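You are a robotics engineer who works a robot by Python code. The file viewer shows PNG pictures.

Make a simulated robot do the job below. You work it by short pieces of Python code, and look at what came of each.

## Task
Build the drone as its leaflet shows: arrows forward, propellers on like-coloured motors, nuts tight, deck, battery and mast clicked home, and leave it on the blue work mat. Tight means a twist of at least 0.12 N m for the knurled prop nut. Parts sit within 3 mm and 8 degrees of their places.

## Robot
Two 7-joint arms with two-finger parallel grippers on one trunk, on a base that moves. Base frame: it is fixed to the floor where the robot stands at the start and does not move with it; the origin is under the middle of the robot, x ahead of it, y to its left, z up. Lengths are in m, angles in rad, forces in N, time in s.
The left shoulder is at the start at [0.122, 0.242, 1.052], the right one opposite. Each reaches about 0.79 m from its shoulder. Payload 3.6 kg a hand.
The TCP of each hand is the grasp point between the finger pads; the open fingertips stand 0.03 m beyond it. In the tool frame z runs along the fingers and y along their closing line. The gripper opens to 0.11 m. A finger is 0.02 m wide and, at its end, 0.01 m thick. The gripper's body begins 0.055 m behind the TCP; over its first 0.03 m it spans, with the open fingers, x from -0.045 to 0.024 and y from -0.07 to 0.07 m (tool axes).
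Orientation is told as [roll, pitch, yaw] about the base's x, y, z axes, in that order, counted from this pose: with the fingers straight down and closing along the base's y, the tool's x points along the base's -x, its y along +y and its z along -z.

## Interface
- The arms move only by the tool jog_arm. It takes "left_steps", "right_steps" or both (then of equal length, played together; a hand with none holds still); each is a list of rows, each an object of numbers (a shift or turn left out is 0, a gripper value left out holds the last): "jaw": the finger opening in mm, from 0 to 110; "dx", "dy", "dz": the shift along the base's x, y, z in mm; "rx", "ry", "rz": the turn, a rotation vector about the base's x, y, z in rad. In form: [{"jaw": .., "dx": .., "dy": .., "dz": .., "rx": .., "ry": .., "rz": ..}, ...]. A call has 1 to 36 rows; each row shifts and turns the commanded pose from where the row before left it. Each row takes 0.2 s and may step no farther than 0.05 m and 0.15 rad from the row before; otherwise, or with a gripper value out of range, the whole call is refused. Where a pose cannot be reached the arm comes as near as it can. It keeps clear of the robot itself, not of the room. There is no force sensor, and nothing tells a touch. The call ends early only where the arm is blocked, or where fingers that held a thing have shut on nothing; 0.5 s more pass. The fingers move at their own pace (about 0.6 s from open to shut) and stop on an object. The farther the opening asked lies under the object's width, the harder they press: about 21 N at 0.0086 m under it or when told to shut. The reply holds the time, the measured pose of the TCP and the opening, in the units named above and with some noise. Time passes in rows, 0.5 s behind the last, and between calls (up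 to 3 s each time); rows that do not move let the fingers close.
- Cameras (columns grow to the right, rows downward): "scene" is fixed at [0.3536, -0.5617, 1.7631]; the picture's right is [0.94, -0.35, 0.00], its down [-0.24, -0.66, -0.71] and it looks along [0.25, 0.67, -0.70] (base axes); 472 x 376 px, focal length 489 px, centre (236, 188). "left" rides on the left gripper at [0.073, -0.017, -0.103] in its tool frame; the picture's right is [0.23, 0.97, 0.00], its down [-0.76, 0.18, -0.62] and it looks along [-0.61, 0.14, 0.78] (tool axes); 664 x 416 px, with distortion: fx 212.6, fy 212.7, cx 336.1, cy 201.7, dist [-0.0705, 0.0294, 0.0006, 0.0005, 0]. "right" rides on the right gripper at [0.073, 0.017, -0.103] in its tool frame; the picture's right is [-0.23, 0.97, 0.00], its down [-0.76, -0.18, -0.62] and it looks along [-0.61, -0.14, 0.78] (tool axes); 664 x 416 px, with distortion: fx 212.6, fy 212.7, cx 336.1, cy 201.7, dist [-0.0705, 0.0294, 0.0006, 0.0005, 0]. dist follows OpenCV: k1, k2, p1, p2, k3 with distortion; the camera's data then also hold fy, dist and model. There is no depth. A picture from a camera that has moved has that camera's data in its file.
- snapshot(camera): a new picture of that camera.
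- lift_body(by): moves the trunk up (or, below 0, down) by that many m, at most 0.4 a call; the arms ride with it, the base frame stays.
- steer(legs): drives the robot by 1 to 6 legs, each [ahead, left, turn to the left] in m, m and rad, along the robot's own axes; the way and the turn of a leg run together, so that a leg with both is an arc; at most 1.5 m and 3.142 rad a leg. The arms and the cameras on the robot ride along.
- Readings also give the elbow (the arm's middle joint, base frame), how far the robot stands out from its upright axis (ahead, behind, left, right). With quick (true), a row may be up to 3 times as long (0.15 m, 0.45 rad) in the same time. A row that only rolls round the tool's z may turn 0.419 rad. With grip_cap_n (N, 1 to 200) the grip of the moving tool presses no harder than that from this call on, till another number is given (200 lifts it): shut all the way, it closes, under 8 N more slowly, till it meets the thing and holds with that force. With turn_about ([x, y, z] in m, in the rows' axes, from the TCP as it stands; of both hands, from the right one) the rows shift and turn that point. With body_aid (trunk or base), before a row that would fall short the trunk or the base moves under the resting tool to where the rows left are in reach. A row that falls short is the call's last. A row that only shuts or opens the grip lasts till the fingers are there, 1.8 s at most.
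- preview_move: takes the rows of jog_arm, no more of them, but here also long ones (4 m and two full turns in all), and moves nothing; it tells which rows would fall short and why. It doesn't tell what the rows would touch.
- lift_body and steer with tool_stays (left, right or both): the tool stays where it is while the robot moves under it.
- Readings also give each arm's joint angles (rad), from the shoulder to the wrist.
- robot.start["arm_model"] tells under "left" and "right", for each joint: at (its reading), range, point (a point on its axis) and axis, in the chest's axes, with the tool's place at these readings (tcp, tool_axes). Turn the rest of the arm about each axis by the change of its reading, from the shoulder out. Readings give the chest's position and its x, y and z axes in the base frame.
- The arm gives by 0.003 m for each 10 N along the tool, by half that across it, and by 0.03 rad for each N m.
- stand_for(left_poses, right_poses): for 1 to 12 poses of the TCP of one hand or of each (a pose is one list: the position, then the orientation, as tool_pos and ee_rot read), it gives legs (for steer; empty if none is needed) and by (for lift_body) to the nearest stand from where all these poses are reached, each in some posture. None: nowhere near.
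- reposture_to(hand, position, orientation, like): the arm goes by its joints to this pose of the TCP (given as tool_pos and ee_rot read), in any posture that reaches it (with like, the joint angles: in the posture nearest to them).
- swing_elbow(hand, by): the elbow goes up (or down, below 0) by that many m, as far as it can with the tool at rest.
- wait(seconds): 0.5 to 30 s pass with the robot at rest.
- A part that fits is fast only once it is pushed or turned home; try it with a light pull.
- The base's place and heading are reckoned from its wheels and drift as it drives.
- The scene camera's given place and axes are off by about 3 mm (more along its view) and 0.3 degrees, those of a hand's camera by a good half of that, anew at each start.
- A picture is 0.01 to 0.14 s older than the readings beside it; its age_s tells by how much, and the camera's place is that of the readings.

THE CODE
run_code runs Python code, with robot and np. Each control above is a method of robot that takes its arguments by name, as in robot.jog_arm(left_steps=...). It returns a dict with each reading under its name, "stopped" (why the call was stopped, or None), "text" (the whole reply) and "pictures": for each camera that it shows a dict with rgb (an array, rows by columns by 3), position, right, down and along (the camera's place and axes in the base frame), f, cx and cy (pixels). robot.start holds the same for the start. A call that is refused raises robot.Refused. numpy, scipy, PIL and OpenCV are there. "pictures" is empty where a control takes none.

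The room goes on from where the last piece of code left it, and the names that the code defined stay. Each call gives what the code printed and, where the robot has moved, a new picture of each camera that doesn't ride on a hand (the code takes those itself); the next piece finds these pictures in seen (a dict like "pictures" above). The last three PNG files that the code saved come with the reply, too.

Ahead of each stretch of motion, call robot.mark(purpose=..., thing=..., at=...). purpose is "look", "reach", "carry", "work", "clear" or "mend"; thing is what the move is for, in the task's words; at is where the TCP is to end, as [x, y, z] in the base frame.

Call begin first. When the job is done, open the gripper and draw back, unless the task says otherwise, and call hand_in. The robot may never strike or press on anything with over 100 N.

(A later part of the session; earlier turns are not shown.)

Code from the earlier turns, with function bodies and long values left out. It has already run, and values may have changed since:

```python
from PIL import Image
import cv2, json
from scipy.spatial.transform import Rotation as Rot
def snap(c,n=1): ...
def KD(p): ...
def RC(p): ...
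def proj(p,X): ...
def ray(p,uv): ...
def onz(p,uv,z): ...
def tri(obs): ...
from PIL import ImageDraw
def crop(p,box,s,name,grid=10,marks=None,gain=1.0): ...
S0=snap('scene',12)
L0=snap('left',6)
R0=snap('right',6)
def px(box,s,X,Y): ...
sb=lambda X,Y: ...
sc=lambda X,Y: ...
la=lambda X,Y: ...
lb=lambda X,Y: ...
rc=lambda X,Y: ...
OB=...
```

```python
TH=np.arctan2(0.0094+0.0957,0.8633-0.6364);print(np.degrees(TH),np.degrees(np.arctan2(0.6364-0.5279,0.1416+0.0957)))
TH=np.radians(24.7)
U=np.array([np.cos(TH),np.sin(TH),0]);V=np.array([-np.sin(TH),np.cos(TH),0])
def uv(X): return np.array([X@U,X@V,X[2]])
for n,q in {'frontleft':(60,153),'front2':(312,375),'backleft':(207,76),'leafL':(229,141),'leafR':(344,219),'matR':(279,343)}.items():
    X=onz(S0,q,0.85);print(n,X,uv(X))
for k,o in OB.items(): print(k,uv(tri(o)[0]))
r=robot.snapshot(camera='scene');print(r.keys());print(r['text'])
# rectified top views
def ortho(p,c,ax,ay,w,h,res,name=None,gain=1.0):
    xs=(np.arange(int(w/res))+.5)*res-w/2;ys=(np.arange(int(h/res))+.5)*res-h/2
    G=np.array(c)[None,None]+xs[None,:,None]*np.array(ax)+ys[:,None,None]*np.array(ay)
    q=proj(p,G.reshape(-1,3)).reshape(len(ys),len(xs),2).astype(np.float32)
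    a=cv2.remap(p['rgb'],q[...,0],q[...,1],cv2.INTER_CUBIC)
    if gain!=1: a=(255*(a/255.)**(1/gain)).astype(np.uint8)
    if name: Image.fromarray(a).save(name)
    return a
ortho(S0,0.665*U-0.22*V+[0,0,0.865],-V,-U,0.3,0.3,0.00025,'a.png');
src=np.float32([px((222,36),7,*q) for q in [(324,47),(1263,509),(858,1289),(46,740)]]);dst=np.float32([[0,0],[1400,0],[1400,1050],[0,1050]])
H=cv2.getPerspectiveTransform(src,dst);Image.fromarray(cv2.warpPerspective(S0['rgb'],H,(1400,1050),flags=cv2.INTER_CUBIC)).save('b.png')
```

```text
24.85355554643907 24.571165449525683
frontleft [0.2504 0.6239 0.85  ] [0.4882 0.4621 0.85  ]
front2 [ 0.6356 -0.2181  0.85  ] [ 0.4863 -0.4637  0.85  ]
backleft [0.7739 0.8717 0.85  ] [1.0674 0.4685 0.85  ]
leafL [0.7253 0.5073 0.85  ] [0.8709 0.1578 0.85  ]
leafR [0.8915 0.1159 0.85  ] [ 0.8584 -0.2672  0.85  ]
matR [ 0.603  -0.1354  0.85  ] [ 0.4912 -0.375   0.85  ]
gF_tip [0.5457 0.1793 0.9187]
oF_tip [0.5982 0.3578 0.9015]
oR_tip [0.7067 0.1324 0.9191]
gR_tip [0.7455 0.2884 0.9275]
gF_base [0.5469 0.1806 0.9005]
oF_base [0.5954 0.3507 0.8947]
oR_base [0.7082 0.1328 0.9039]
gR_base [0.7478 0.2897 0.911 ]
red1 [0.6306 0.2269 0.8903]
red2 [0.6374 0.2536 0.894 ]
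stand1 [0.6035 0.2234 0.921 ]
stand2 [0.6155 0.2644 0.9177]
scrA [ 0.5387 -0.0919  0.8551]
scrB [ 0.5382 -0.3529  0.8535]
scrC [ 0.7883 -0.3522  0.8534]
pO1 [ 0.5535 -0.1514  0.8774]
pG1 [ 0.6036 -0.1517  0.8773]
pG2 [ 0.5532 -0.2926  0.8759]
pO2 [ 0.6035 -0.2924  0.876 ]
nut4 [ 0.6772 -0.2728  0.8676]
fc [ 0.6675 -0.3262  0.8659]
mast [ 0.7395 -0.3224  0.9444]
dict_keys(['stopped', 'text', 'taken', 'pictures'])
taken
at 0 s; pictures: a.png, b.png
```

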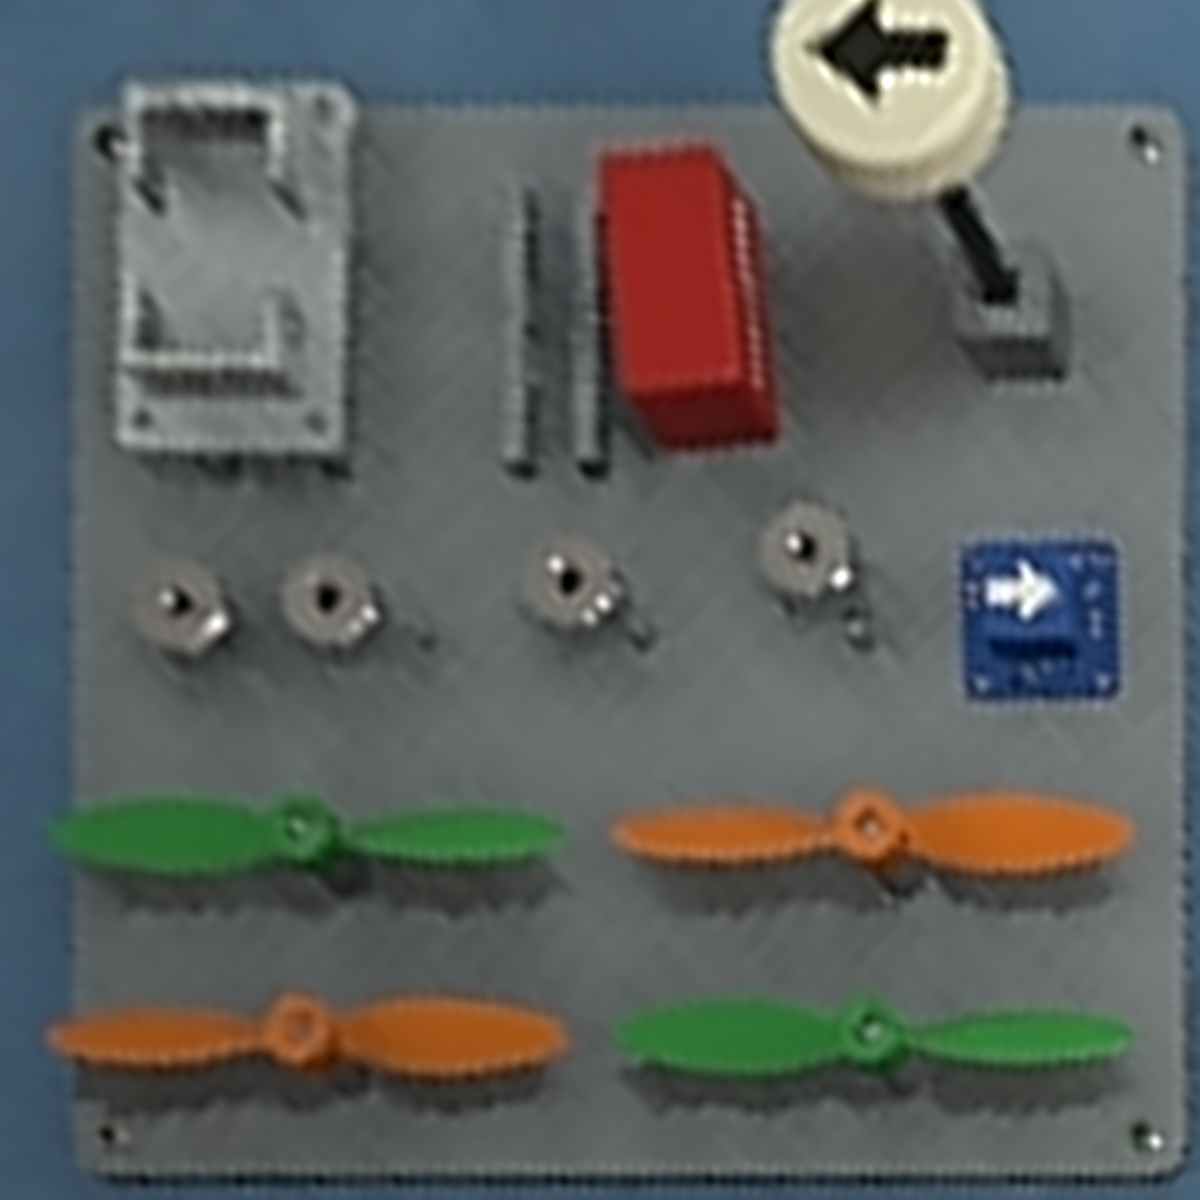

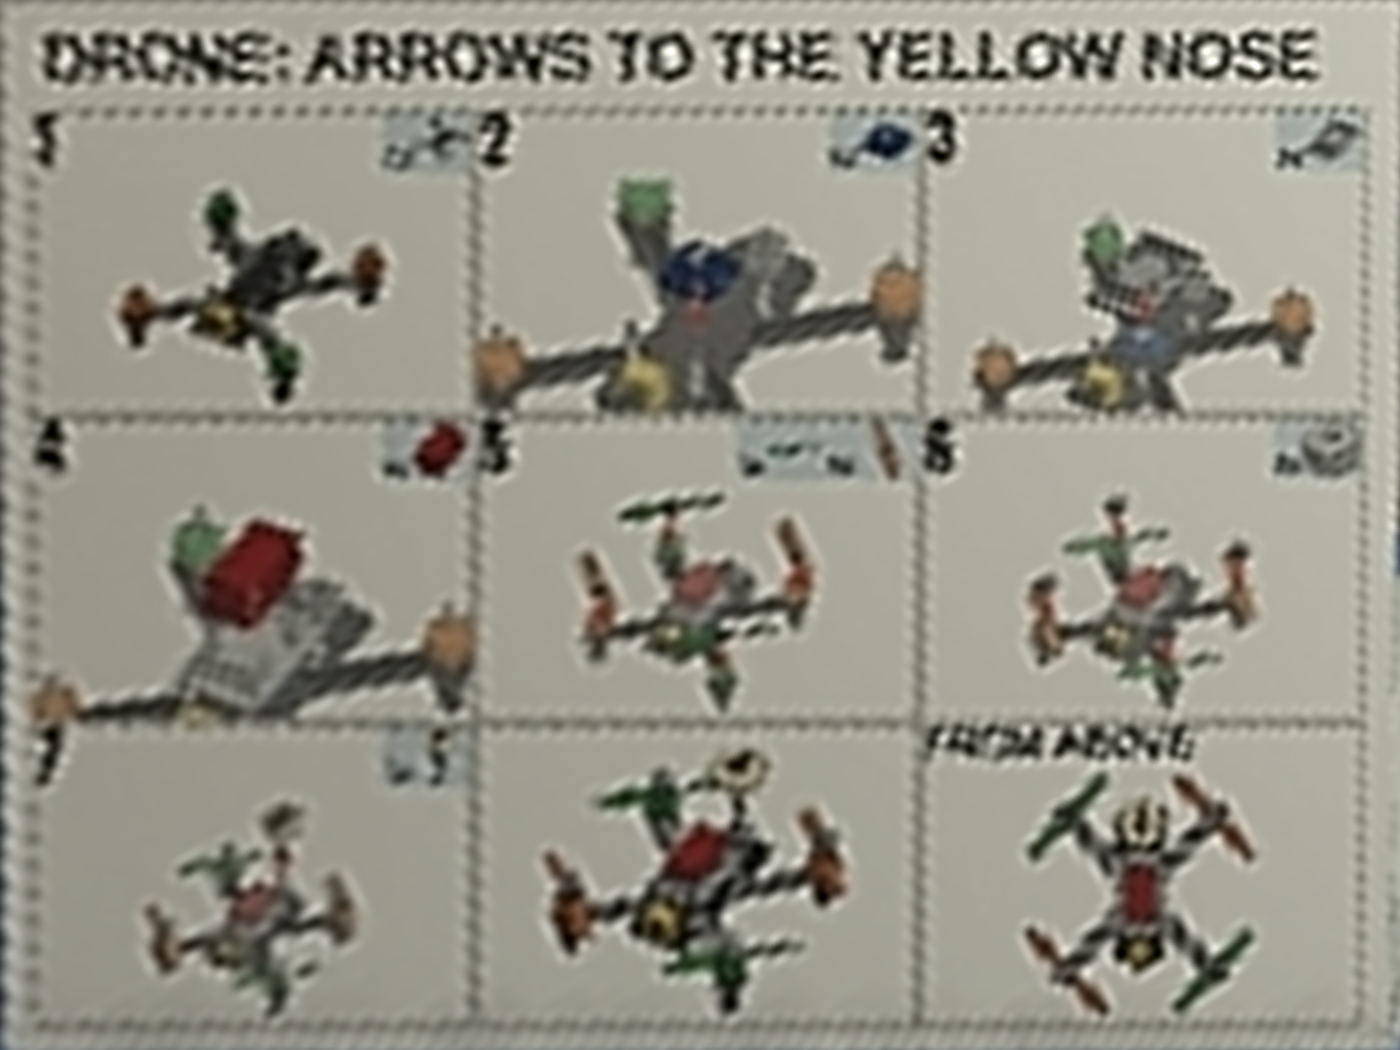

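```python
from scipy.optimize import least_squares
AM=robot.start['arm_model']
def fk(q,side='left'):
    m=AM[side];R=np.eye(3);t=np.zeros(3);pts=[]
    for i in range(7):
        a=np.array(m['axis'][i]);a/=np.linalg.norm(a);p=np.array(m['point'][i])
        pts.append(R@p+t)
        Ri=cv2.Rodrigues(a*(q[i]-m['at'][i]))[0]
        t=t+R@(p-Ri@p);R=R@Ri
    return R@np.array(m['tcp'])+t,R@np.array(m['tool_axes']).T,np.array(pts)
R00=np.diag([-1.,1,-1])
def Rz(a): return cv2.Rodrigues(np.array([0,0,float(a)]))[0]
def Rtool(rpy): return Rot.from_euler('xyz',rpy).as_matrix()@R00
CH0=np.array(robot.start['chest position']);CR0=np.array(robot.start['chest axes']).T
def ik(pos,R,q0,ch,cr,side='left'):
    rg=np.array(AM[side]['range']);mid=rg.mean(1);half=(rg[:,1]-rg[:,0])/2
    def f(q):
        p,Rr,_=fk(q,side)
        return np.r_[(cr@p+ch-pos)*100,cv2.Rodrigues(cr@Rr@R.T)[0].ravel()*30,(q-q0)[:6]*0.03,((q-mid)/half)[:6]**6*0.1]
    s=least_squares(f,np.clip(q0,rg[:,0]+1e-3,rg[:,1]-1e-3),bounds=(rg[:,0],rg[:,1]))
    return s.x,np.linalg.norm(s.fun[:6]),cr@fk(s.x,side)[2][3]+ch
qL=np.array(AM['left']['at'])
print(CR0@fk(qL)[0]+CH0)
T={'fc':(.6675,-.326,.89),'mast':(.74,-.322,1.02),'deck':(.745,-.12,.89),'pO1':(.553,-.15,.9),'gF':(.547,.18,.93),'gFhi':(.547,.18,1.02),'oF':(.595,.345,.93),'gR':(.75,.295,.93),'oR':(.708,.133,.93),'sock':(.735,.215,1.05)}
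for bx,by,bh in [(0.18,-0.10,0),(0.20,-0.10,0.2),(0.17,-0.08,0.1)]:
    print(bx,by,bh,uv(np.array([bx,by,0])))
    ch=Rz(bh)@CH0+[bx,by,0];cr=Rz(bh)@CR0
    for k,(a,b,z) in T.items():
        q,e,el=ik(a*U+b*V+[0,0,z],Rtool([0,0,-0.5]),qL,ch,cr);print('  ',k,q.round(2),round(e,2),el.round(2))
print(np.array([np.r_[snap('left')['position'],snap('left')['right']] for i in range(5)]))
pl=[list(a*U+b*V+[0,0,z])+[0,0,-0.5] for a,b,z in T.values()]
print(robot.stand_for(left_poses=pl)['text'])
```

```text
[0.48   0.3482 1.0597]
0.18 -0.1 0 [ 0.1217 -0.1661  0.    ]
   fc [ 1.92  0.4  -1.56  1.56  2.26 -1.96  1.3 ] 0.0 [0.6  0.24 1.07]
   mast [ 2.15  0.29 -1.54  1.09  2.58 -2.26  1.14] 0.0 [0.6  0.2  1.14]
   deck [ 1.76  0.96 -1.34  1.75  2.28 -2.14  1.02] 0.0 [0.5  0.38 1.04]
   pO1 [ 2.11  0.95 -1.69  2.41  2.32 -1.84  1.54] 0.0 [0.5  0.38 1.1 ]
   gF [ 1.76  2.23 -1.25  2.35  2.5  -2.09  0.36] 0.0 [0.14 0.41 1.08]
   gFhi [ 1.46  2.27 -0.8   2.22  2.83 -2.2   0.37] 0.0 [0.14 0.39 1.14]
   oF [ 1.8   2.17 -1.34  1.72  2.39 -2.17 -0.18] 0.0 [0.15 0.42 1.07]
   gR [ 2.46  1.66 -1.86  1.3   2.31 -2.34  0.  ] 0.0 [0.31 0.45 1.05]
   oR [ 2.28  1.65 -1.74  1.88  2.45 -2.29  0.57] 0.0 [0.31 0.45 1.05]
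   sock [ 2.97  1.48 -2.17  1.4   2.86 -2.86  0.69] 1.78 [0.34 0.45 1.09]
0.2 -0.1 0.2 [ 0.1399 -0.1744  0.    ]
   fc [ 1.93  0.09 -1.57  1.36  2.27 -1.93  1.2 ] 0.0 [0.58 0.22 1.07]
   mast [ 2.11 -0.07 -1.42  0.8   2.52 -2.32  1.05] 0.0 [0.58 0.17 1.13]
   deck [ 1.82  0.65 -1.41  1.62  2.26 -2.1   0.97] 0.0 [0.5  0.38 1.04]
   pO1 [ 1.99  0.65 -1.56  2.29  2.32 -1.91  1.55] 0.0 [0.5  0.38 1.09]
   gF [ 1.95  1.88 -1.37  2.36  2.57 -2.25  0.61] 0.0 [0.15 0.45 1.05]
   gFhi [ 1.02  2.15 -0.44  2.23  2.76 -1.93  0.26] 0.0 [0.13 0.41 1.19]
   oF [ 1.85  1.9  -1.35  1.77  2.41 -2.23 -0.03] 0.0 [0.14 0.44 1.06]
   gR [ 2.28  1.38 -1.86  1.3   2.34 -2.11 -0.06] 0.0 [0.29 0.47 1.08]
   oR [ 2.2   1.34 -1.74  1.83  2.4  -2.1   0.51] 0.0 [0.31 0.47 1.08]
   sock [ 2.65  1.24 -1.99  1.41  2.75 -2.51  0.44] 0.0 [0.31 0.46 1.13]
0.17 -0.08 0.1 [ 0.121  -0.1437  0.    ]
   fc [ 1.85  0.14 -1.46  1.31  2.23 -2.06  1.26] 0.0 [0.58 0.22 1.05]
   mast [ 2.1  -0.03 -1.42  0.71  2.49 -2.34  1.04] 0.0 [0.57 0.17 1.13]
   deck [ 1.84  0.72 -1.45  1.6   2.26 -2.07  0.97] 0.0 [0.5  0.38 1.05]
   pO1 [ 1.97  0.71 -1.55  2.26  2.33 -1.94  1.59] 0.0 [0.5  0.38 1.08]
   gF [ 1.77  1.97 -1.22  2.39  2.53 -2.14  0.58] 0.0 [0.14 0.46 1.07]
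   gFhi [ 1.11  2.2  -0.52  2.25  2.77 -1.95  0.32] 0.0 [0.13 0.42 1.19]
   oF [ 1.83  2.01 -1.33  1.81  2.42 -2.21 -0.  ] 0.0 [0.13 0.46 1.06]
   gR [ 2.38  1.48 -1.92  1.34  2.33 -2.17  0.01] 0.0 [0.29 0.48 1.07]
   oR [ 1.81  1.42 -1.3   1.85  2.43 -2.24  0.64] 0.0 [0.31 0.48 1.06]
   sock [ 2.73  1.32 -2.03  1.44  2.79 -2.61  0.57] 0.0 [0.32 0.47 1.12]
[[ 0.4082  0.3311  1.1614 -0.2292  0.9733 -0.0006]
 [ 0.4082  0.3311  1.1614 -0.2292  0.9733 -0.0006]
 [ 0.4082  0.3311  1.1614 -0.2292  0.9733 -0.0006]
 [ 0.4082  0.3311  1.1614 -0.2292  0.9733 -0.0006]
 [ 0.4082  0.3311  1.1614 -0.2292  0.9733 -0.0006]]
legs: [[0.225, -0.075, 0.0]]
by: 0.1
at 0 s; pictures: scene
```

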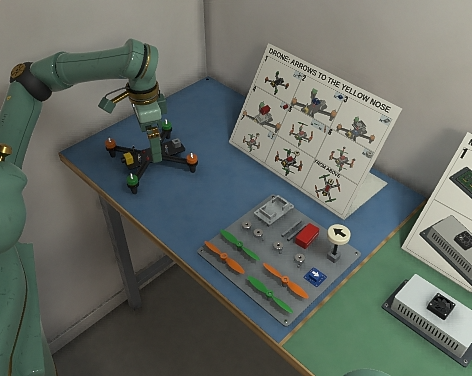

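```python
robot.mark(purpose='reach',thing='flight controller board',at=[0.743,-0.017,0.886])
r=robot.lift_body(by=0.12,tool_stays='both');print(r['text'])
L1=snap('left',4)
```

```text
time_s: 2.5
left_tool_pos: [0.4806, 0.3491, 1.0587]
left_ee_rot: [-0.001, 0.001, -0.001]
left_width: 0.1101
left_joint angles: [2.084, 1.089, -1.789, 1.775, 2.414, -2.004, 1.337]
left_elbow: [0.2377, 0.504, 1.2247]
right_tool_pos: [0.5385, -0.4349, 1.0833]
right_ee_rot: [0.0, 0.001, 0.0]
right_width: 0.11
right_joint angles: [2.108, 1.002, -1.831, 1.311, -2.094, 2.075, 2.731]
right_elbow: [0.2565, -0.4888, 1.2379]
trunk travel left (down, up): [-0.29, 0.473]
robot x, y, heading: [0.0009, 0.0034, 0.0]
stands out: [0.594, 0.274, 0.575, 0.557]
chest position: [0.0581, -0.0009, 1.1762]
chest axes: [[0.9874, 0.0, -0.1581], [0.0, 1.0, 0.0], [0.1581, 0.0, 0.9874]]
at 2 s; pictures: scene
```

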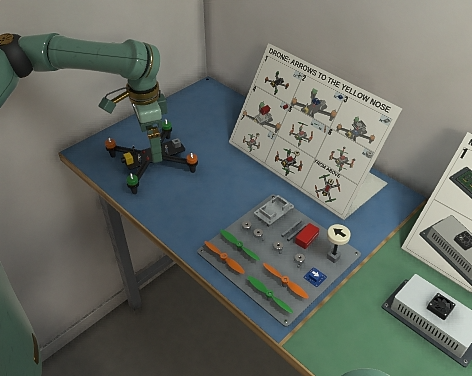

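```python
CH1=np.array(r['chest position']);CR1=np.array(r['chest axes']).T;qL=np.array(r['left_joint angles'])
for bx,by,bh in [(0.225,-0.08,0),(0.21,-0.06,0),(0.23,-0.08,0.1)]:
    print(bx,by,bh,uv(np.array([bx,by,0])))
    ch=Rz(bh)@CH1+[bx,by,0];cr=Rz(bh)@CR1
    for k,(a,b,z) in T.items():
        q,e,el=ik(a*U+b*V+[0,0,z],Rtool([0,0,-0.5]),qL,ch,cr);print('  ',k,q.round(2),round(e,2),el.round(2))
for z in [0.2,0.3,0.4,0.5,0.6]: print(z,onz(seen['scene'],(38,368),z),onz(S0,(34,245),z))
```

```text
0.225 -0.08 0 [ 0.171  -0.1667  0.    ]
   fc [ 1.69  0.3  -1.82  1.47  2.02 -1.56  1.13] 0.0 [0.61 0.23 1.16]
   mast [ 1.8   0.3  -1.56  1.21  2.27 -1.98  1.06] 0.0 [0.61 0.23 1.19]
   deck [ 1.67  0.9  -1.79  1.72  1.96 -1.57  0.79] 0.0 [0.52 0.39 1.15]
   pO1 [ 1.59  0.86 -1.76  2.36  1.83 -1.72  1.56] 0.0 [0.53 0.38 1.14]
   gF [ 1.7   2.21 -1.78  2.43  1.92 -1.68  0.24] 0.0 [0.14 0.43 1.17]
   gFhi [ 1.7   2.22 -1.4   2.44  2.37 -2.02  0.39] 0.0 [0.14 0.43 1.18]
   oF [ 1.83  2.21 -1.77  1.82  2.03 -1.77 -0.33] 0.0 [0.14 0.43 1.15]
   gR [ 1.84  1.69 -1.84  1.41  2.1  -1.7  -0.27] 0.0 [0.29 0.47 1.16]
   oR [ 1.77  1.64 -1.78  1.94  2.02 -1.69  0.32] 0.0 [0.31 0.47 1.17]
   sock [ 2.07  1.68 -1.66  1.68  2.4  -2.29  0.34] 0.0 [0.3  0.47 1.17]
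0.21 -0.06 0 [ 0.1657 -0.1423  0.    ]
   fc [ 1.61  0.24 -1.69  1.35  1.99 -1.68  1.13] 0.0 [0.59 0.23 1.13]
   mast [ 1.79  0.21 -1.54  1.07  2.26 -2.    1.02] 0.0 [0.6  0.22 1.19]
   deck [ 1.73  0.81 -1.87  1.65  1.99 -1.51  0.78] 0.0 [0.52 0.39 1.17]
   pO1 [ 1.63  0.77 -1.79  2.29  1.84 -1.69  1.56] 0.0 [0.53 0.38 1.14]
   gF [ 1.72  2.13 -1.8   2.46  1.91 -1.71  0.36] 0.0 [0.14 0.46 1.17]
   gFhi [ 1.61  2.16 -1.34  2.47  2.35 -1.95  0.46] 0.0 [0.14 0.46 1.2 ]
   oF [ 1.88  2.2  -1.8   1.89  2.03 -1.82 -0.23] 0.0 [0.13 0.45 1.14]
   gR [ 1.87  1.67 -1.87  1.46  2.09 -1.7  -0.19] 0.0 [0.29 0.49 1.16]
   oR [ 1.76  1.58 -1.78  1.95  2.02 -1.69  0.39] 0.0 [0.31 0.49 1.17]
   sock [ 2.12  1.64 -1.73  1.71  2.4  -2.27  0.4 ] 0.0 [0.3  0.49 1.17]
0.23 -0.08 0.1 [ 0.1755 -0.1688  0.    ]
   fc [ 1.64  0.16 -1.74  1.35  2.01 -1.64  1.09] 0.0 [0.59 0.22 1.14]
   mast [ 1.78  0.13 -1.54  1.07  2.26 -2.    1.  ] 0.0 [0.59 0.21 1.19]
   deck [ 1.69  0.74 -1.81  1.62  1.98 -1.56  0.75] 0.0 [0.51 0.38 1.16]
   pO1 [ 1.61  0.72 -1.76  2.28  1.85 -1.72  1.52] 0.0 [0.51 0.38 1.14]
   gF [ 1.75  2.03 -1.81  2.41  1.93 -1.72  0.32] 0.0 [0.14 0.45 1.16]
   gFhi [ 1.65  2.05 -1.37  2.42  2.36 -2.    0.45] 0.0 [0.14 0.44 1.19]
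   oF [ 2.02  2.08 -1.87  1.82  2.03 -1.89 -0.23] 0.0 [0.13 0.44 1.13]
   gR [ 1.81  1.54 -1.83  1.38  2.11 -1.67 -0.25] 0.0 [0.29 0.48 1.17]
   oR [ 1.66  1.48 -1.67  1.9   2.03 -1.7   0.34] 0.0 [0.31 0.48 1.17]
   sock [ 2.15  1.52 -1.8   1.64  2.38 -2.19  0.3 ] 0.0 [0.29 0.48 1.19]
0.2 [-0.0065  0.3624  0.2   ] [0.017  0.9096 0.2   ]
0.3 [0.0166 0.3033 0.3   ] [0.0385 0.8155 0.3   ]
0.4 [0.0396 0.2442 0.4   ] [0.06   0.7214 0.4   ]
0.5 [0.0627 0.185  0.5   ] [0.0816 0.6272 0.5   ]
0.6 [0.0857 0.1259 0.6   ] [0.1031 0.5331 0.6   ]
at 2 s; pictures: none, as the robot has not moved
```

```python
r=robot.steer(legs=[[0.22,-0.095,0]]);print(r['text'])
L2=snap('left',4);R2=snap('right',2)
crop(L2,(0,0,664,416),2,'a.png',grid=50,gain=1.3)
```

```text
time_s: 6.2
left_tool_pos: [0.7014, 0.2535, 1.0584]
left_ee_rot: [-0.001, 0.0, -0.001]
left_width: 0.1101
left_joint angles: [2.084, 1.091, -1.789, 1.775, 2.412, -2.002, 1.337]
left_elbow: [0.4598, 0.4075, 1.2289]
right_tool_pos: [0.7598, -0.5299, 1.0849]
right_ee_rot: [0.0, 0.001, -0.001]
right_width: 0.11
right_joint angles: [2.11, 1.004, -1.831, 1.311, -2.094, 2.075, 2.731]
right_elbow: [0.4746, -0.5846, 1.2371]
trunk travel left (down, up): [-0.289, 0.474]
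robot x, y, heading: [0.2195, -0.0921, 0.001]
stands out: [0.593, 0.311, 0.575, 0.557]
chest position: [0.2776, -0.0946, 1.175]
chest axes: [[0.9875, -0.0016, -0.1579], [0.0016, 1.0, -0.0001], [0.1579, -0.0002, 0.9875]]
at 6 s; pictures: scene, a.png
```

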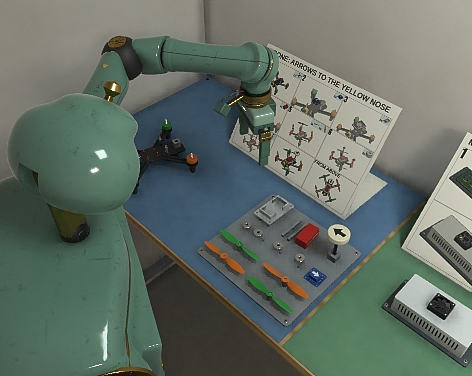

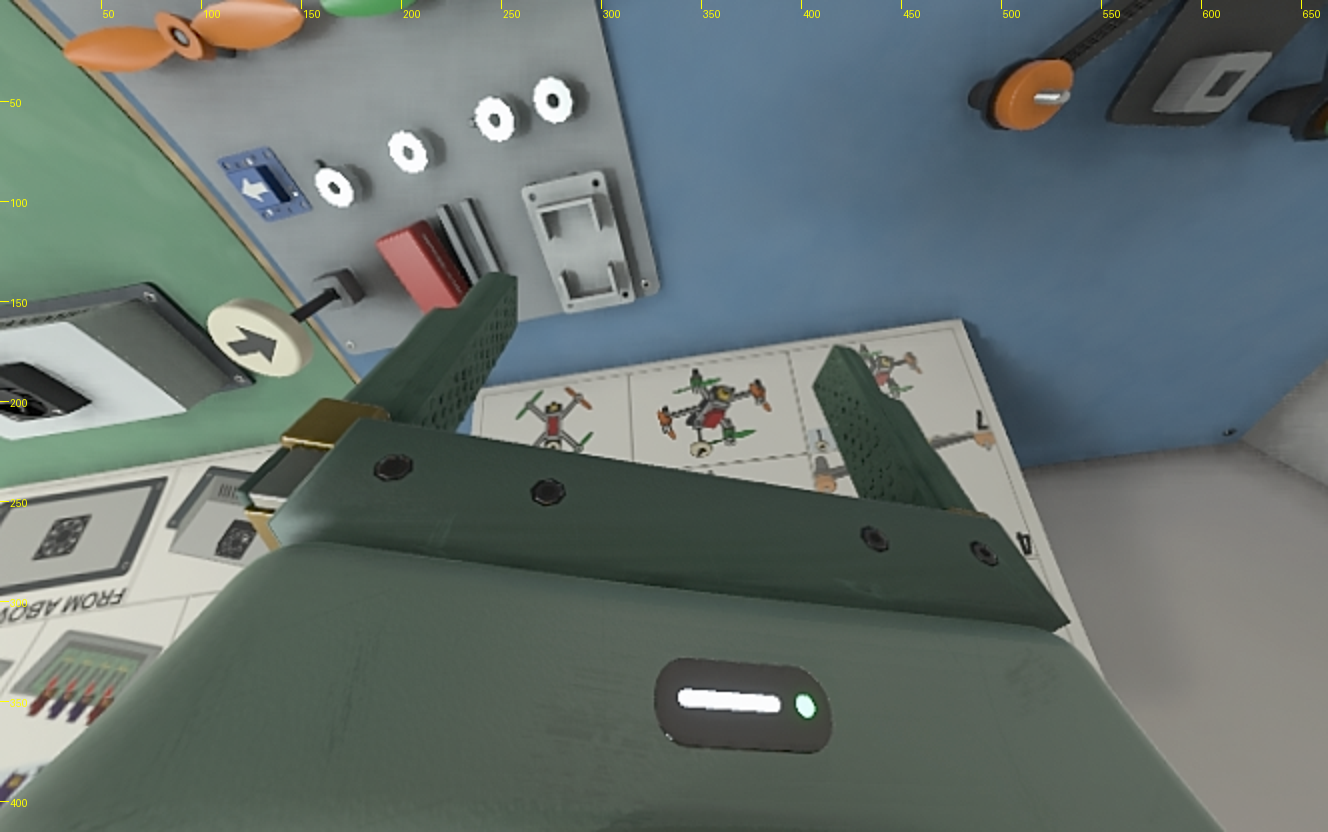

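```python
crop(L2,(95,25,340,195),6,'a.png',gain=1.0)
crop(L2,(470,0,664,80),7,'b.png',gain=1.5)
crop(L2,(240,150,520,260),5,'c.png',gain=1.0)
```

```text
at 6 s; pictures: a.png, b.png, c.png
```

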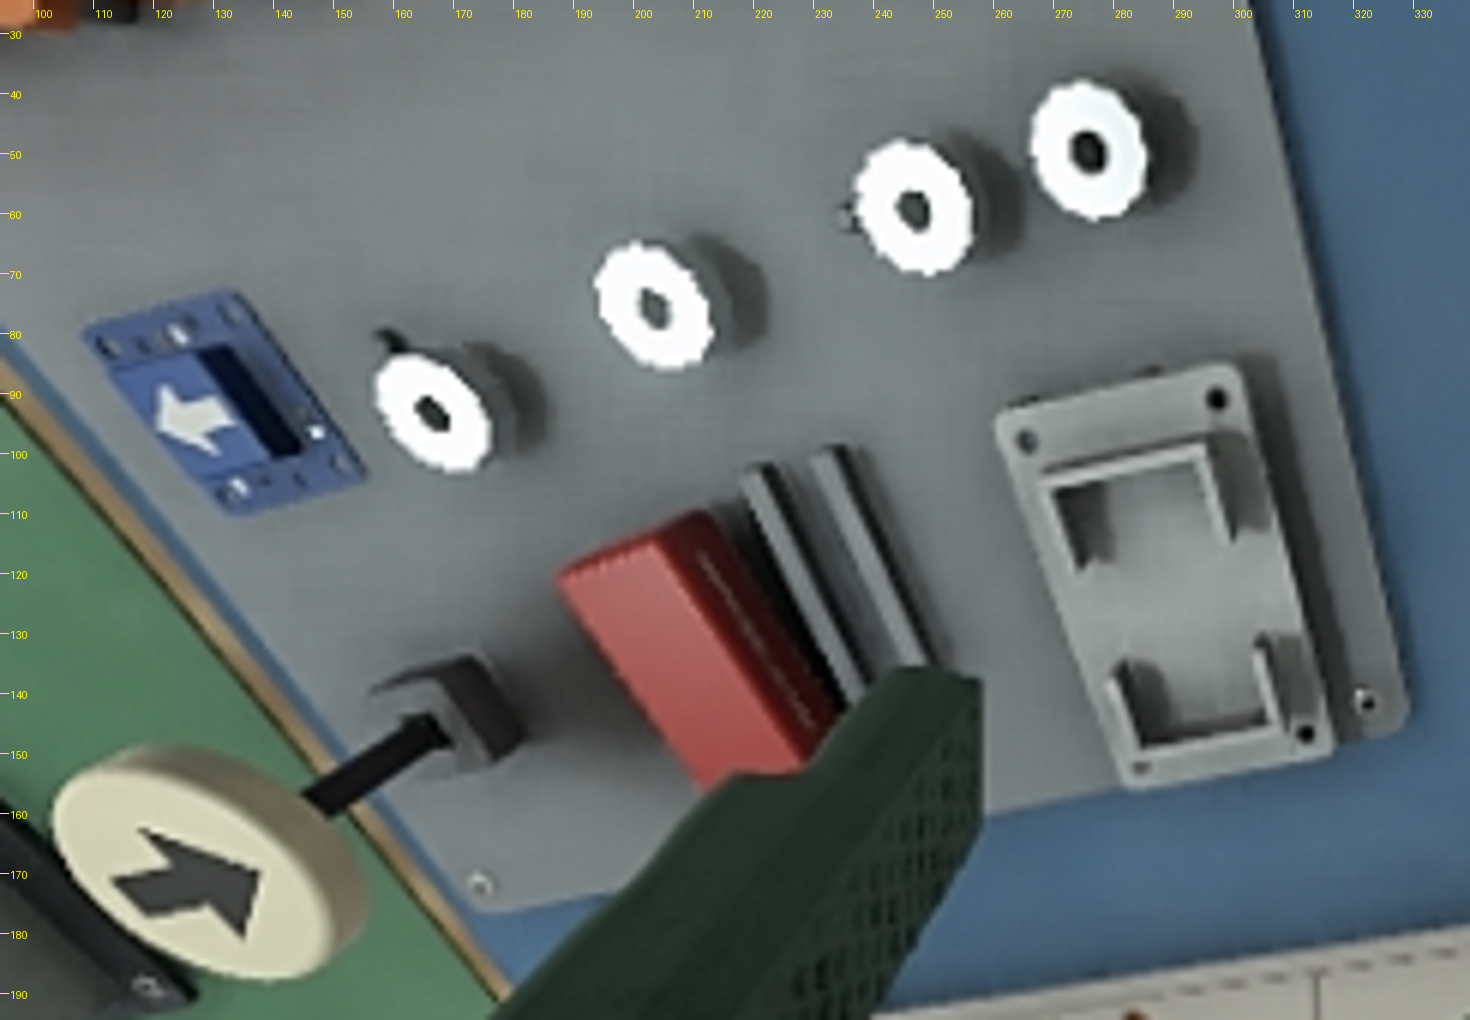

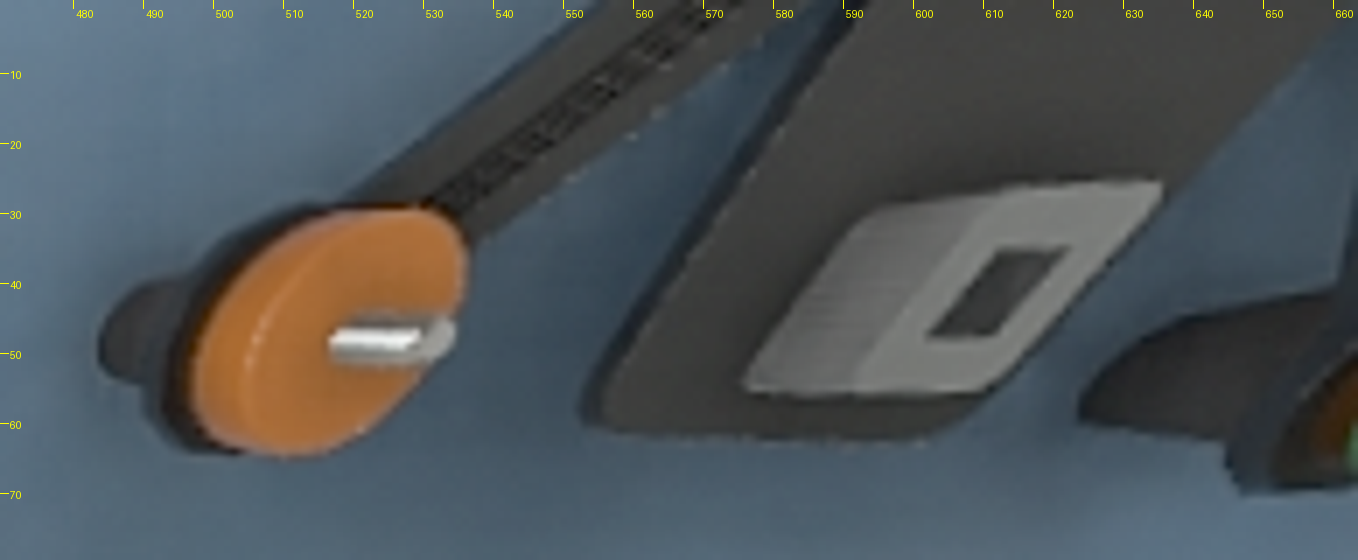

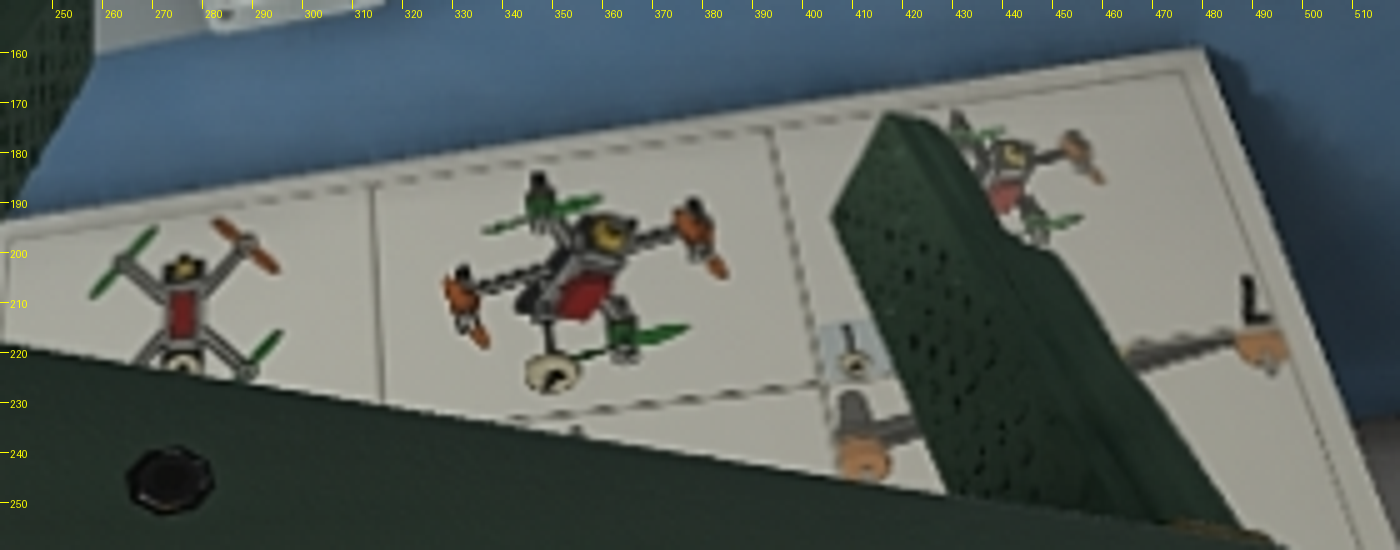

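```python
class St: pass
H=St();H.p=np.array([0.7010,0.2535,1.0586]);H.yaw=0.0;H.jaw=110.;H.r=r
LOG=[];VW={}
def bez(pts,rad):
    pts=[np.array(p,float) for p in pts];out=[pts[0]]
    for i in range(1,len(pts)-1):
        a,b,c=pts[i-1],pts[i],pts[i+1];la=np.linalg.norm(b-a);lc=np.linalg.norm(c-b)
        ra=min(rad,la*0.5);rc_=min(rad,lc*0.5)
        p0=b+(a-b)*ra/la;p2=b+(c-b)*rc_/lc
        for t in np.linspace(0,1,12): out.append((1-t)**2*p0+2*t*(1-t)*b+t*t*p2)
    out.append(pts[-1]);return np.array(out)
def prof(n):
    if n<=2: return np.arange(1,n+1)/n
    w=np.minimum(np.minimum(np.arange(1,n+1),np.arange(n,0,-1))/2.6,1.0);return np.cumsum(w)/w.sum()
def plan(to,yaw=None,jaw=None,via=(),step=0.045,rad=0.04,ywin=(0,1),jwin=(0,1)):
    yaw=H.yaw if yaw is None else yaw
    C=bez([H.p,*via,to],rad);s=np.r_[0,np.cumsum(np.linalg.norm(np.diff(C,axis=0),axis=1))];Ls=s[-1]
    f=np.linspace(0,1,401);Pp=np.array([np.interp(f*Ls,s,C[:,i]) for i in range(3)]).T
    Y=H.yaw+(yaw-H.yaw)*np.clip((f-ywin[0])/(ywin[1]-ywin[0]),0,1)
    cost=np.r_[0,np.cumsum(np.maximum(Ls/400/step,np.abs(np.diff(Y))/0.145)+1e-9)]
    n=1
    while np.diff(np.r_[0,prof(n)]).max()*cost[-1]>1.0001: n+=1
    ff=np.interp(prof(n)*cost[-1],cost,f);rows=[];p=H.p.copy();y=H.yaw
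    for t in ff:
        q=np.array([np.interp(t,f,Pp[:,i]) for i in range(3)]);yy=np.interp(t,f,Y);d=(q-p)*1000
        row=dict(dx=float(d[0]),dy=float(d[1]),dz=float(d[2]),rz=float(yy-y))
        if jaw is not None: row['jaw']=float(H.jaw+(jaw-H.jaw)*np.clip((t-jwin[0])/(jwin[1]-jwin[0]),0,1))
        rows.append(row);p=q;y=yy
    return rows
def rep(r):
    print('t',r['time_s'],'stop',r['stopped'],'cmd',H.p,round(H.yaw,3),'err mm',((np.array(r['left_tool_pos'])-H.p)*1000).round(1),'rot',r['left_ee_rot'],'w',r['left_width'],'q',r['left_joint angles'])
def play(rows,quiet=False,**kw):
    for i in range(0,len(rows),36):
        ch=rows[i:i+36]
        r=robot.jog_arm(left_steps=ch,**kw)
        for w in ch:
            H.p=H.p+np.array([w.get('dx',0),w.get('dy',0),w.get('dz',0)])/1000;H.yaw+=w.get('rz',0);H.jaw=w.get('jaw',H.jaw)
        H.r=r;LOG.append((H.p.copy(),H.yaw,{k:v for k,v in r.items() if k!='pictures'}))
        if r['stopped']: print(r['text']);raise RuntimeError(r['stopped'])
    if not quiet: rep(r)
    return r
def go(to,yaw=None,jaw=None,cap=None,**kw):
    return play(plan(np.array(to,float),yaw,jaw,**kw),**({'grip_cap_n':cap} if cap else {}))
def view(name,n=4):
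    p=snap('left',n);p['cmd']=(H.p.copy(),H.yaw);p['pos']=np.array(H.r['left_tool_pos']);p['rpy']=np.array(H.r['left_ee_rot']);p['w']=H.r['left_width'];VW[name]=p;return p
view('v0')
robot.mark(purpose='reach',thing='flight controller board',at=[0.743,-0.017,0.888])
r=go([0.722,0.11,1.005],yaw=0.24,jaw=75);print(r['text'])
p=view('v1');crop(p,(0,0,664,416),2,'a.png',grid=50,gain=1.2)
```

```text
t 8.4 stop None cmd [0.722 0.11  1.005] 0.24 err mm [ 0.4 -1.1  0.7] rot [-0.001, 0.001, 0.236] w 0.0749 q [1.974, 0.733, -1.827, 1.761, 2.271, -1.742, 1.768]
time_s: 8.4
left_tool_pos: [0.7224, 0.1089, 1.0057]
left_ee_rot: [-0.001, 0.001, 0.236]
left_width: 0.0749
left_joint angles: [1.974, 0.733, -1.827, 1.761, 2.271, -1.742, 1.768]
left_elbow: [0.5408, 0.3355, 1.2289]
right_tool_pos: [0.7595, -0.53, 1.0849]
right_ee_rot: [0.0, 0.001, -0.001]
right_width: 0.11
right_joint angles: [2.11, 1.004, -1.831, 1.311, -2.094, 2.077, 2.73]
right_elbow: [0.4753, -0.5858, 1.2359]
left joints allow a turn about the tool's z of: [5.411, -1.571]
trunk travel left (down, up): [-0.289, 0.474]
robot x, y, heading: [0.2194, -0.092, 0.001]
stands out: [0.593, 0.311, 0.501, 0.557]
chest position: [0.2773, -0.0947, 1.1751]
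chest axes: [[0.9875, -0.0015, -0.1577], [0.0016, 1.0, 0.0001], [0.1577, -0.0004, 0.9875]]
at 8 s; pictures: scene, a.png
```

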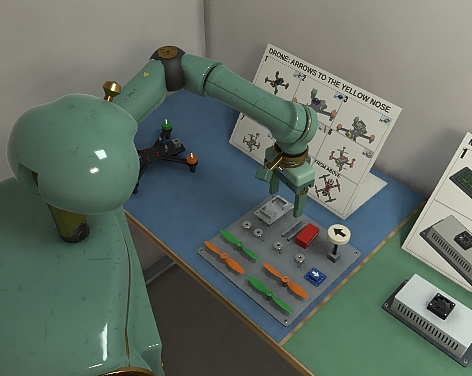

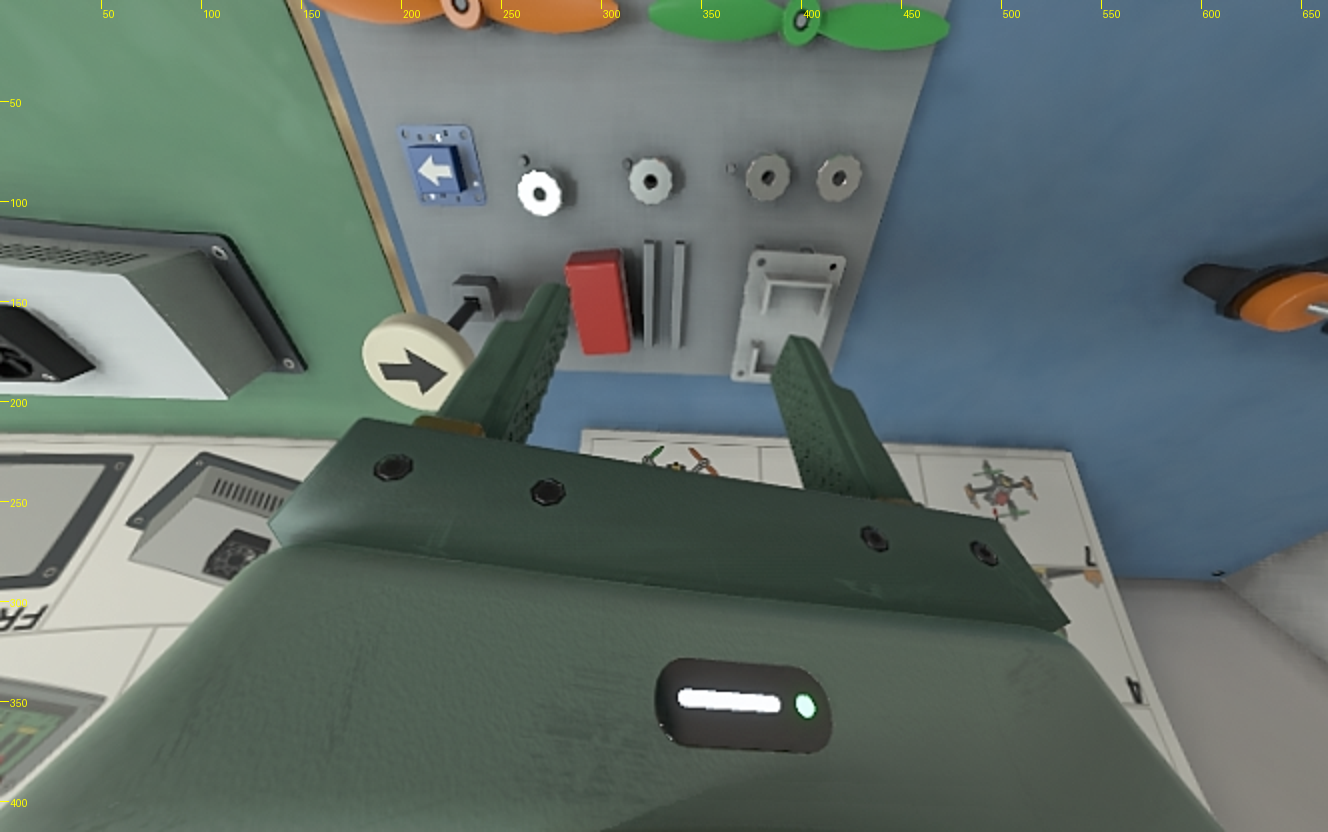

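```python
crop(VW['v1'],(170,50,350,215),7,'a.png',gain=1.1)
crop(VW['v1'],(300,50,450,200),7,'b.png',gain=1.0)
```

```text
at 8 s; pictures: a.png, b.png
```

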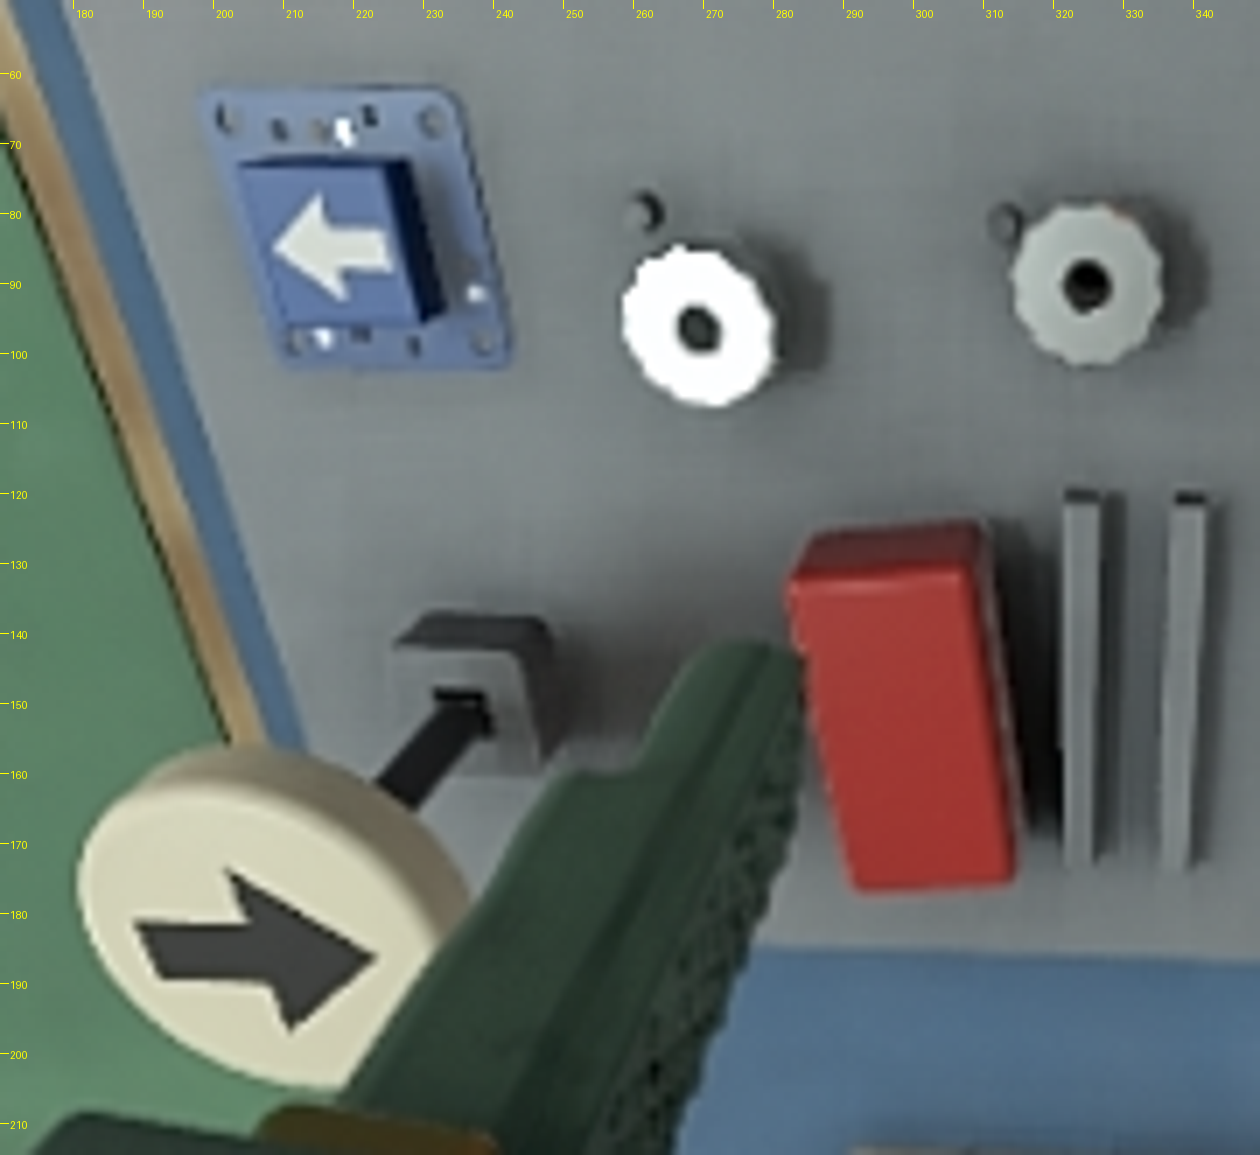

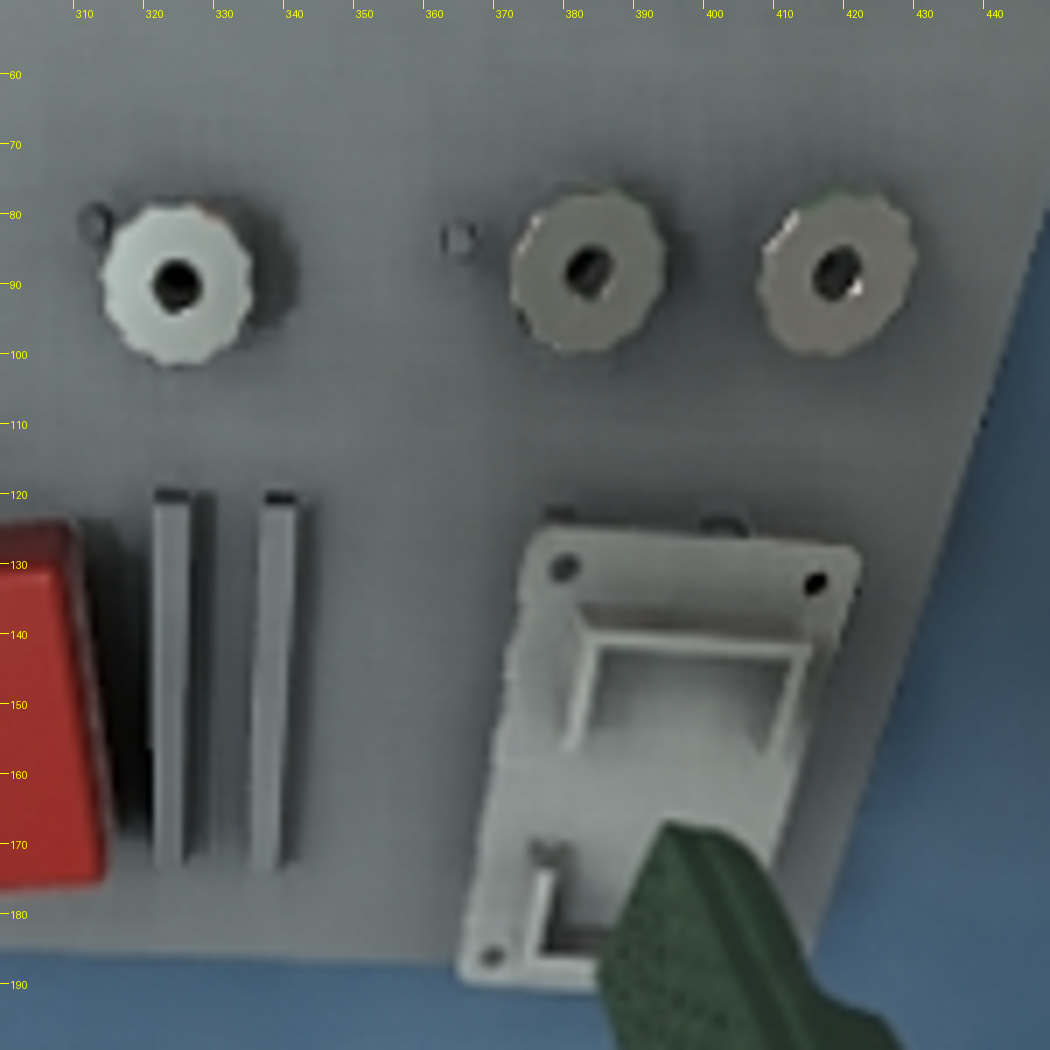

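```python
FT={}
def add(vn,box,s,d):
    for k,q in d.items(): FT.setdefault(k,{})[vn]=px(box,s,*q)
add('v0',(95,25),6,{'n1':(1089,151),'n2':(915,209),'n3':(654,308),'n4':(433,413),'fctip':(155,414),'fch1':(106,346),'fch2':(231,314),'fch3':(341,466),
 'mtip':(263,873),'mw1':(136,826),'mw2':(246,943),'mt1':(110,877),'mt2':(147,919),'dh1':(1027,441),'dh2':(1217,400),'dh3':(1305,733),'dh4':(1141,767),'bc1':(558,577),'bc2':(659,539),'scrC':(480,885),'scrD':(1367,703)})
add('v1',(170,50),7,{'n3':(1087,285),'n4':(699,329),'fctip':(271,249),'fch1':(229,119),'fch2':(431,121),'fch3':(484,343),'fch4':(297,342),'mtip':(378,958),'mw1':(224,867),'mw2':(292,1034),'mt1':(132,920),'mt2':(159,980),'bc1':(789,579),'bc2':(968,567)})
add('v1',(300,50),7,{'n1':(838,273),'n2':(589,271),'dh1':(565,568),'dh2':(816,583),'dh4':(492,957)})
def tf(k): return tri([(VW[v],q) for v,q in FT[k].items()])
for k in FT:
    if len(FT[k])>1: X,e=tf(k);print(k,X,uv(X),e)
```

```text
n1 [0.6535 0.1704 0.8698] [ 0.6649 -0.1182  0.8698] [array([0., 0.]), array([ 0., -0.])]
n2 [0.6702 0.1376 0.8697] [ 0.6664 -0.1551  0.8697] [array([-0., -0.]), array([-0.,  0.])]
n3 [0.6992 0.0845 0.8695] [ 0.6705 -0.2154  0.8695] [array([0., 0.]), array([ 0. , -0.1])]
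n4 [0.7301 0.0346 0.8697] [ 0.6778 -0.2737  0.8697] [array([0. , 0.1]), array([ 0. , -0.1])]
fctip [ 0.7466 -0.0271  0.8664] [ 0.667  -0.3366  0.8664] [array([0.2, 1.3]), array([ 0.4, -1.5])]
fch1 [ 0.7361 -0.0388  0.8576] [ 0.6526 -0.3429  0.8576] [array([-0., -0.]), array([-0.,  0.])]
fch2 [ 0.7238 -0.0121  0.8558] [ 0.6525 -0.3135  0.8558] [array([0. , 0.1]), array([ 0. , -0.1])]
fch3 [0.7514 0.0016 0.8564] [ 0.6833 -0.3125  0.8564] [array([0. , 0.1]), array([ 0. , -0.1])]
mtip [0.8026 0.0297 0.9451] [ 0.7416 -0.3084  0.9451] [array([-0.1,  0.1]), array([ 0.1, -0.2])]
mw1 [0.7964 0.0091 0.9455] [ 0.7273 -0.3245  0.9455] [array([-0.1,  0.2]), array([ 0.1, -0.3])]
mw2 [0.8217 0.0204 0.9453] [ 0.755  -0.3248  0.9453] [array([-0.,  0.]), array([ 0. , -0.1])]
mt1 [ 0.8113 -0.0019  0.9447] [ 0.7363 -0.3408  0.9447] [array([-0.2,  0.3]), array([ 0.3, -0.4])]
mt2 [0.8197 0.0024 0.9456] [ 0.7457 -0.3403  0.9456] [array([-0.1,  0.2]), array([ 0.1, -0.2])]
dh1 [0.7099 0.1602 0.8668] [ 0.7118 -0.1511  0.8668] [array([-0. ,  0.1]), array([ 0.1, -0.1])]
dh2 [0.6928 0.1995 0.8664] [ 0.7128 -0.1083  0.8664] [array([-0.,  0.]), array([ 0., -0.])]
dh4 [0.7821 0.1911 0.8662] [ 0.7904 -0.1532  0.8662] [array([-0. ,  0.1]), array([ 0. , -0.1])]
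bc1 [0.7577 0.0596 0.8778] [ 0.7133 -0.2625  0.8778] [array([-0. ,  0.1]), array([ 0. , -0.1])]
bc2 [0.743  0.0845 0.8795] [ 0.7104 -0.2337  0.8795] [array([ 0. , -0.2]), array([-0.1,  0.2])]
at 8 s; pictures: none, as the robot has not moved
```

```python
del FT['fctip']['v0']
r=go([0.7438,-0.0186,0.925],yaw=0.431,jaw=40,via=[[0.7438,-0.0186,0.975]],ywin=(0,0.8),jwin=(0,0.8))
p=view('v2');crop(p,(0,0,664,416),2,'a.png',grid=50,gain=1.2);crop(p,(270,90,450,230),7,'b.png',gain=1.2)
```

```text
t 10.0 stop None cmd [ 0.7438 -0.0186  0.925 ] 0.431 err mm [-0.5 -0.8  1.2] rot [0.0, 0.0, 0.426] w 0.0402 q [1.813, 0.332, -1.874, 1.499, 2.128, -1.55, 2.023]
at 10 s; pictures: scene, a.png, b.png
```

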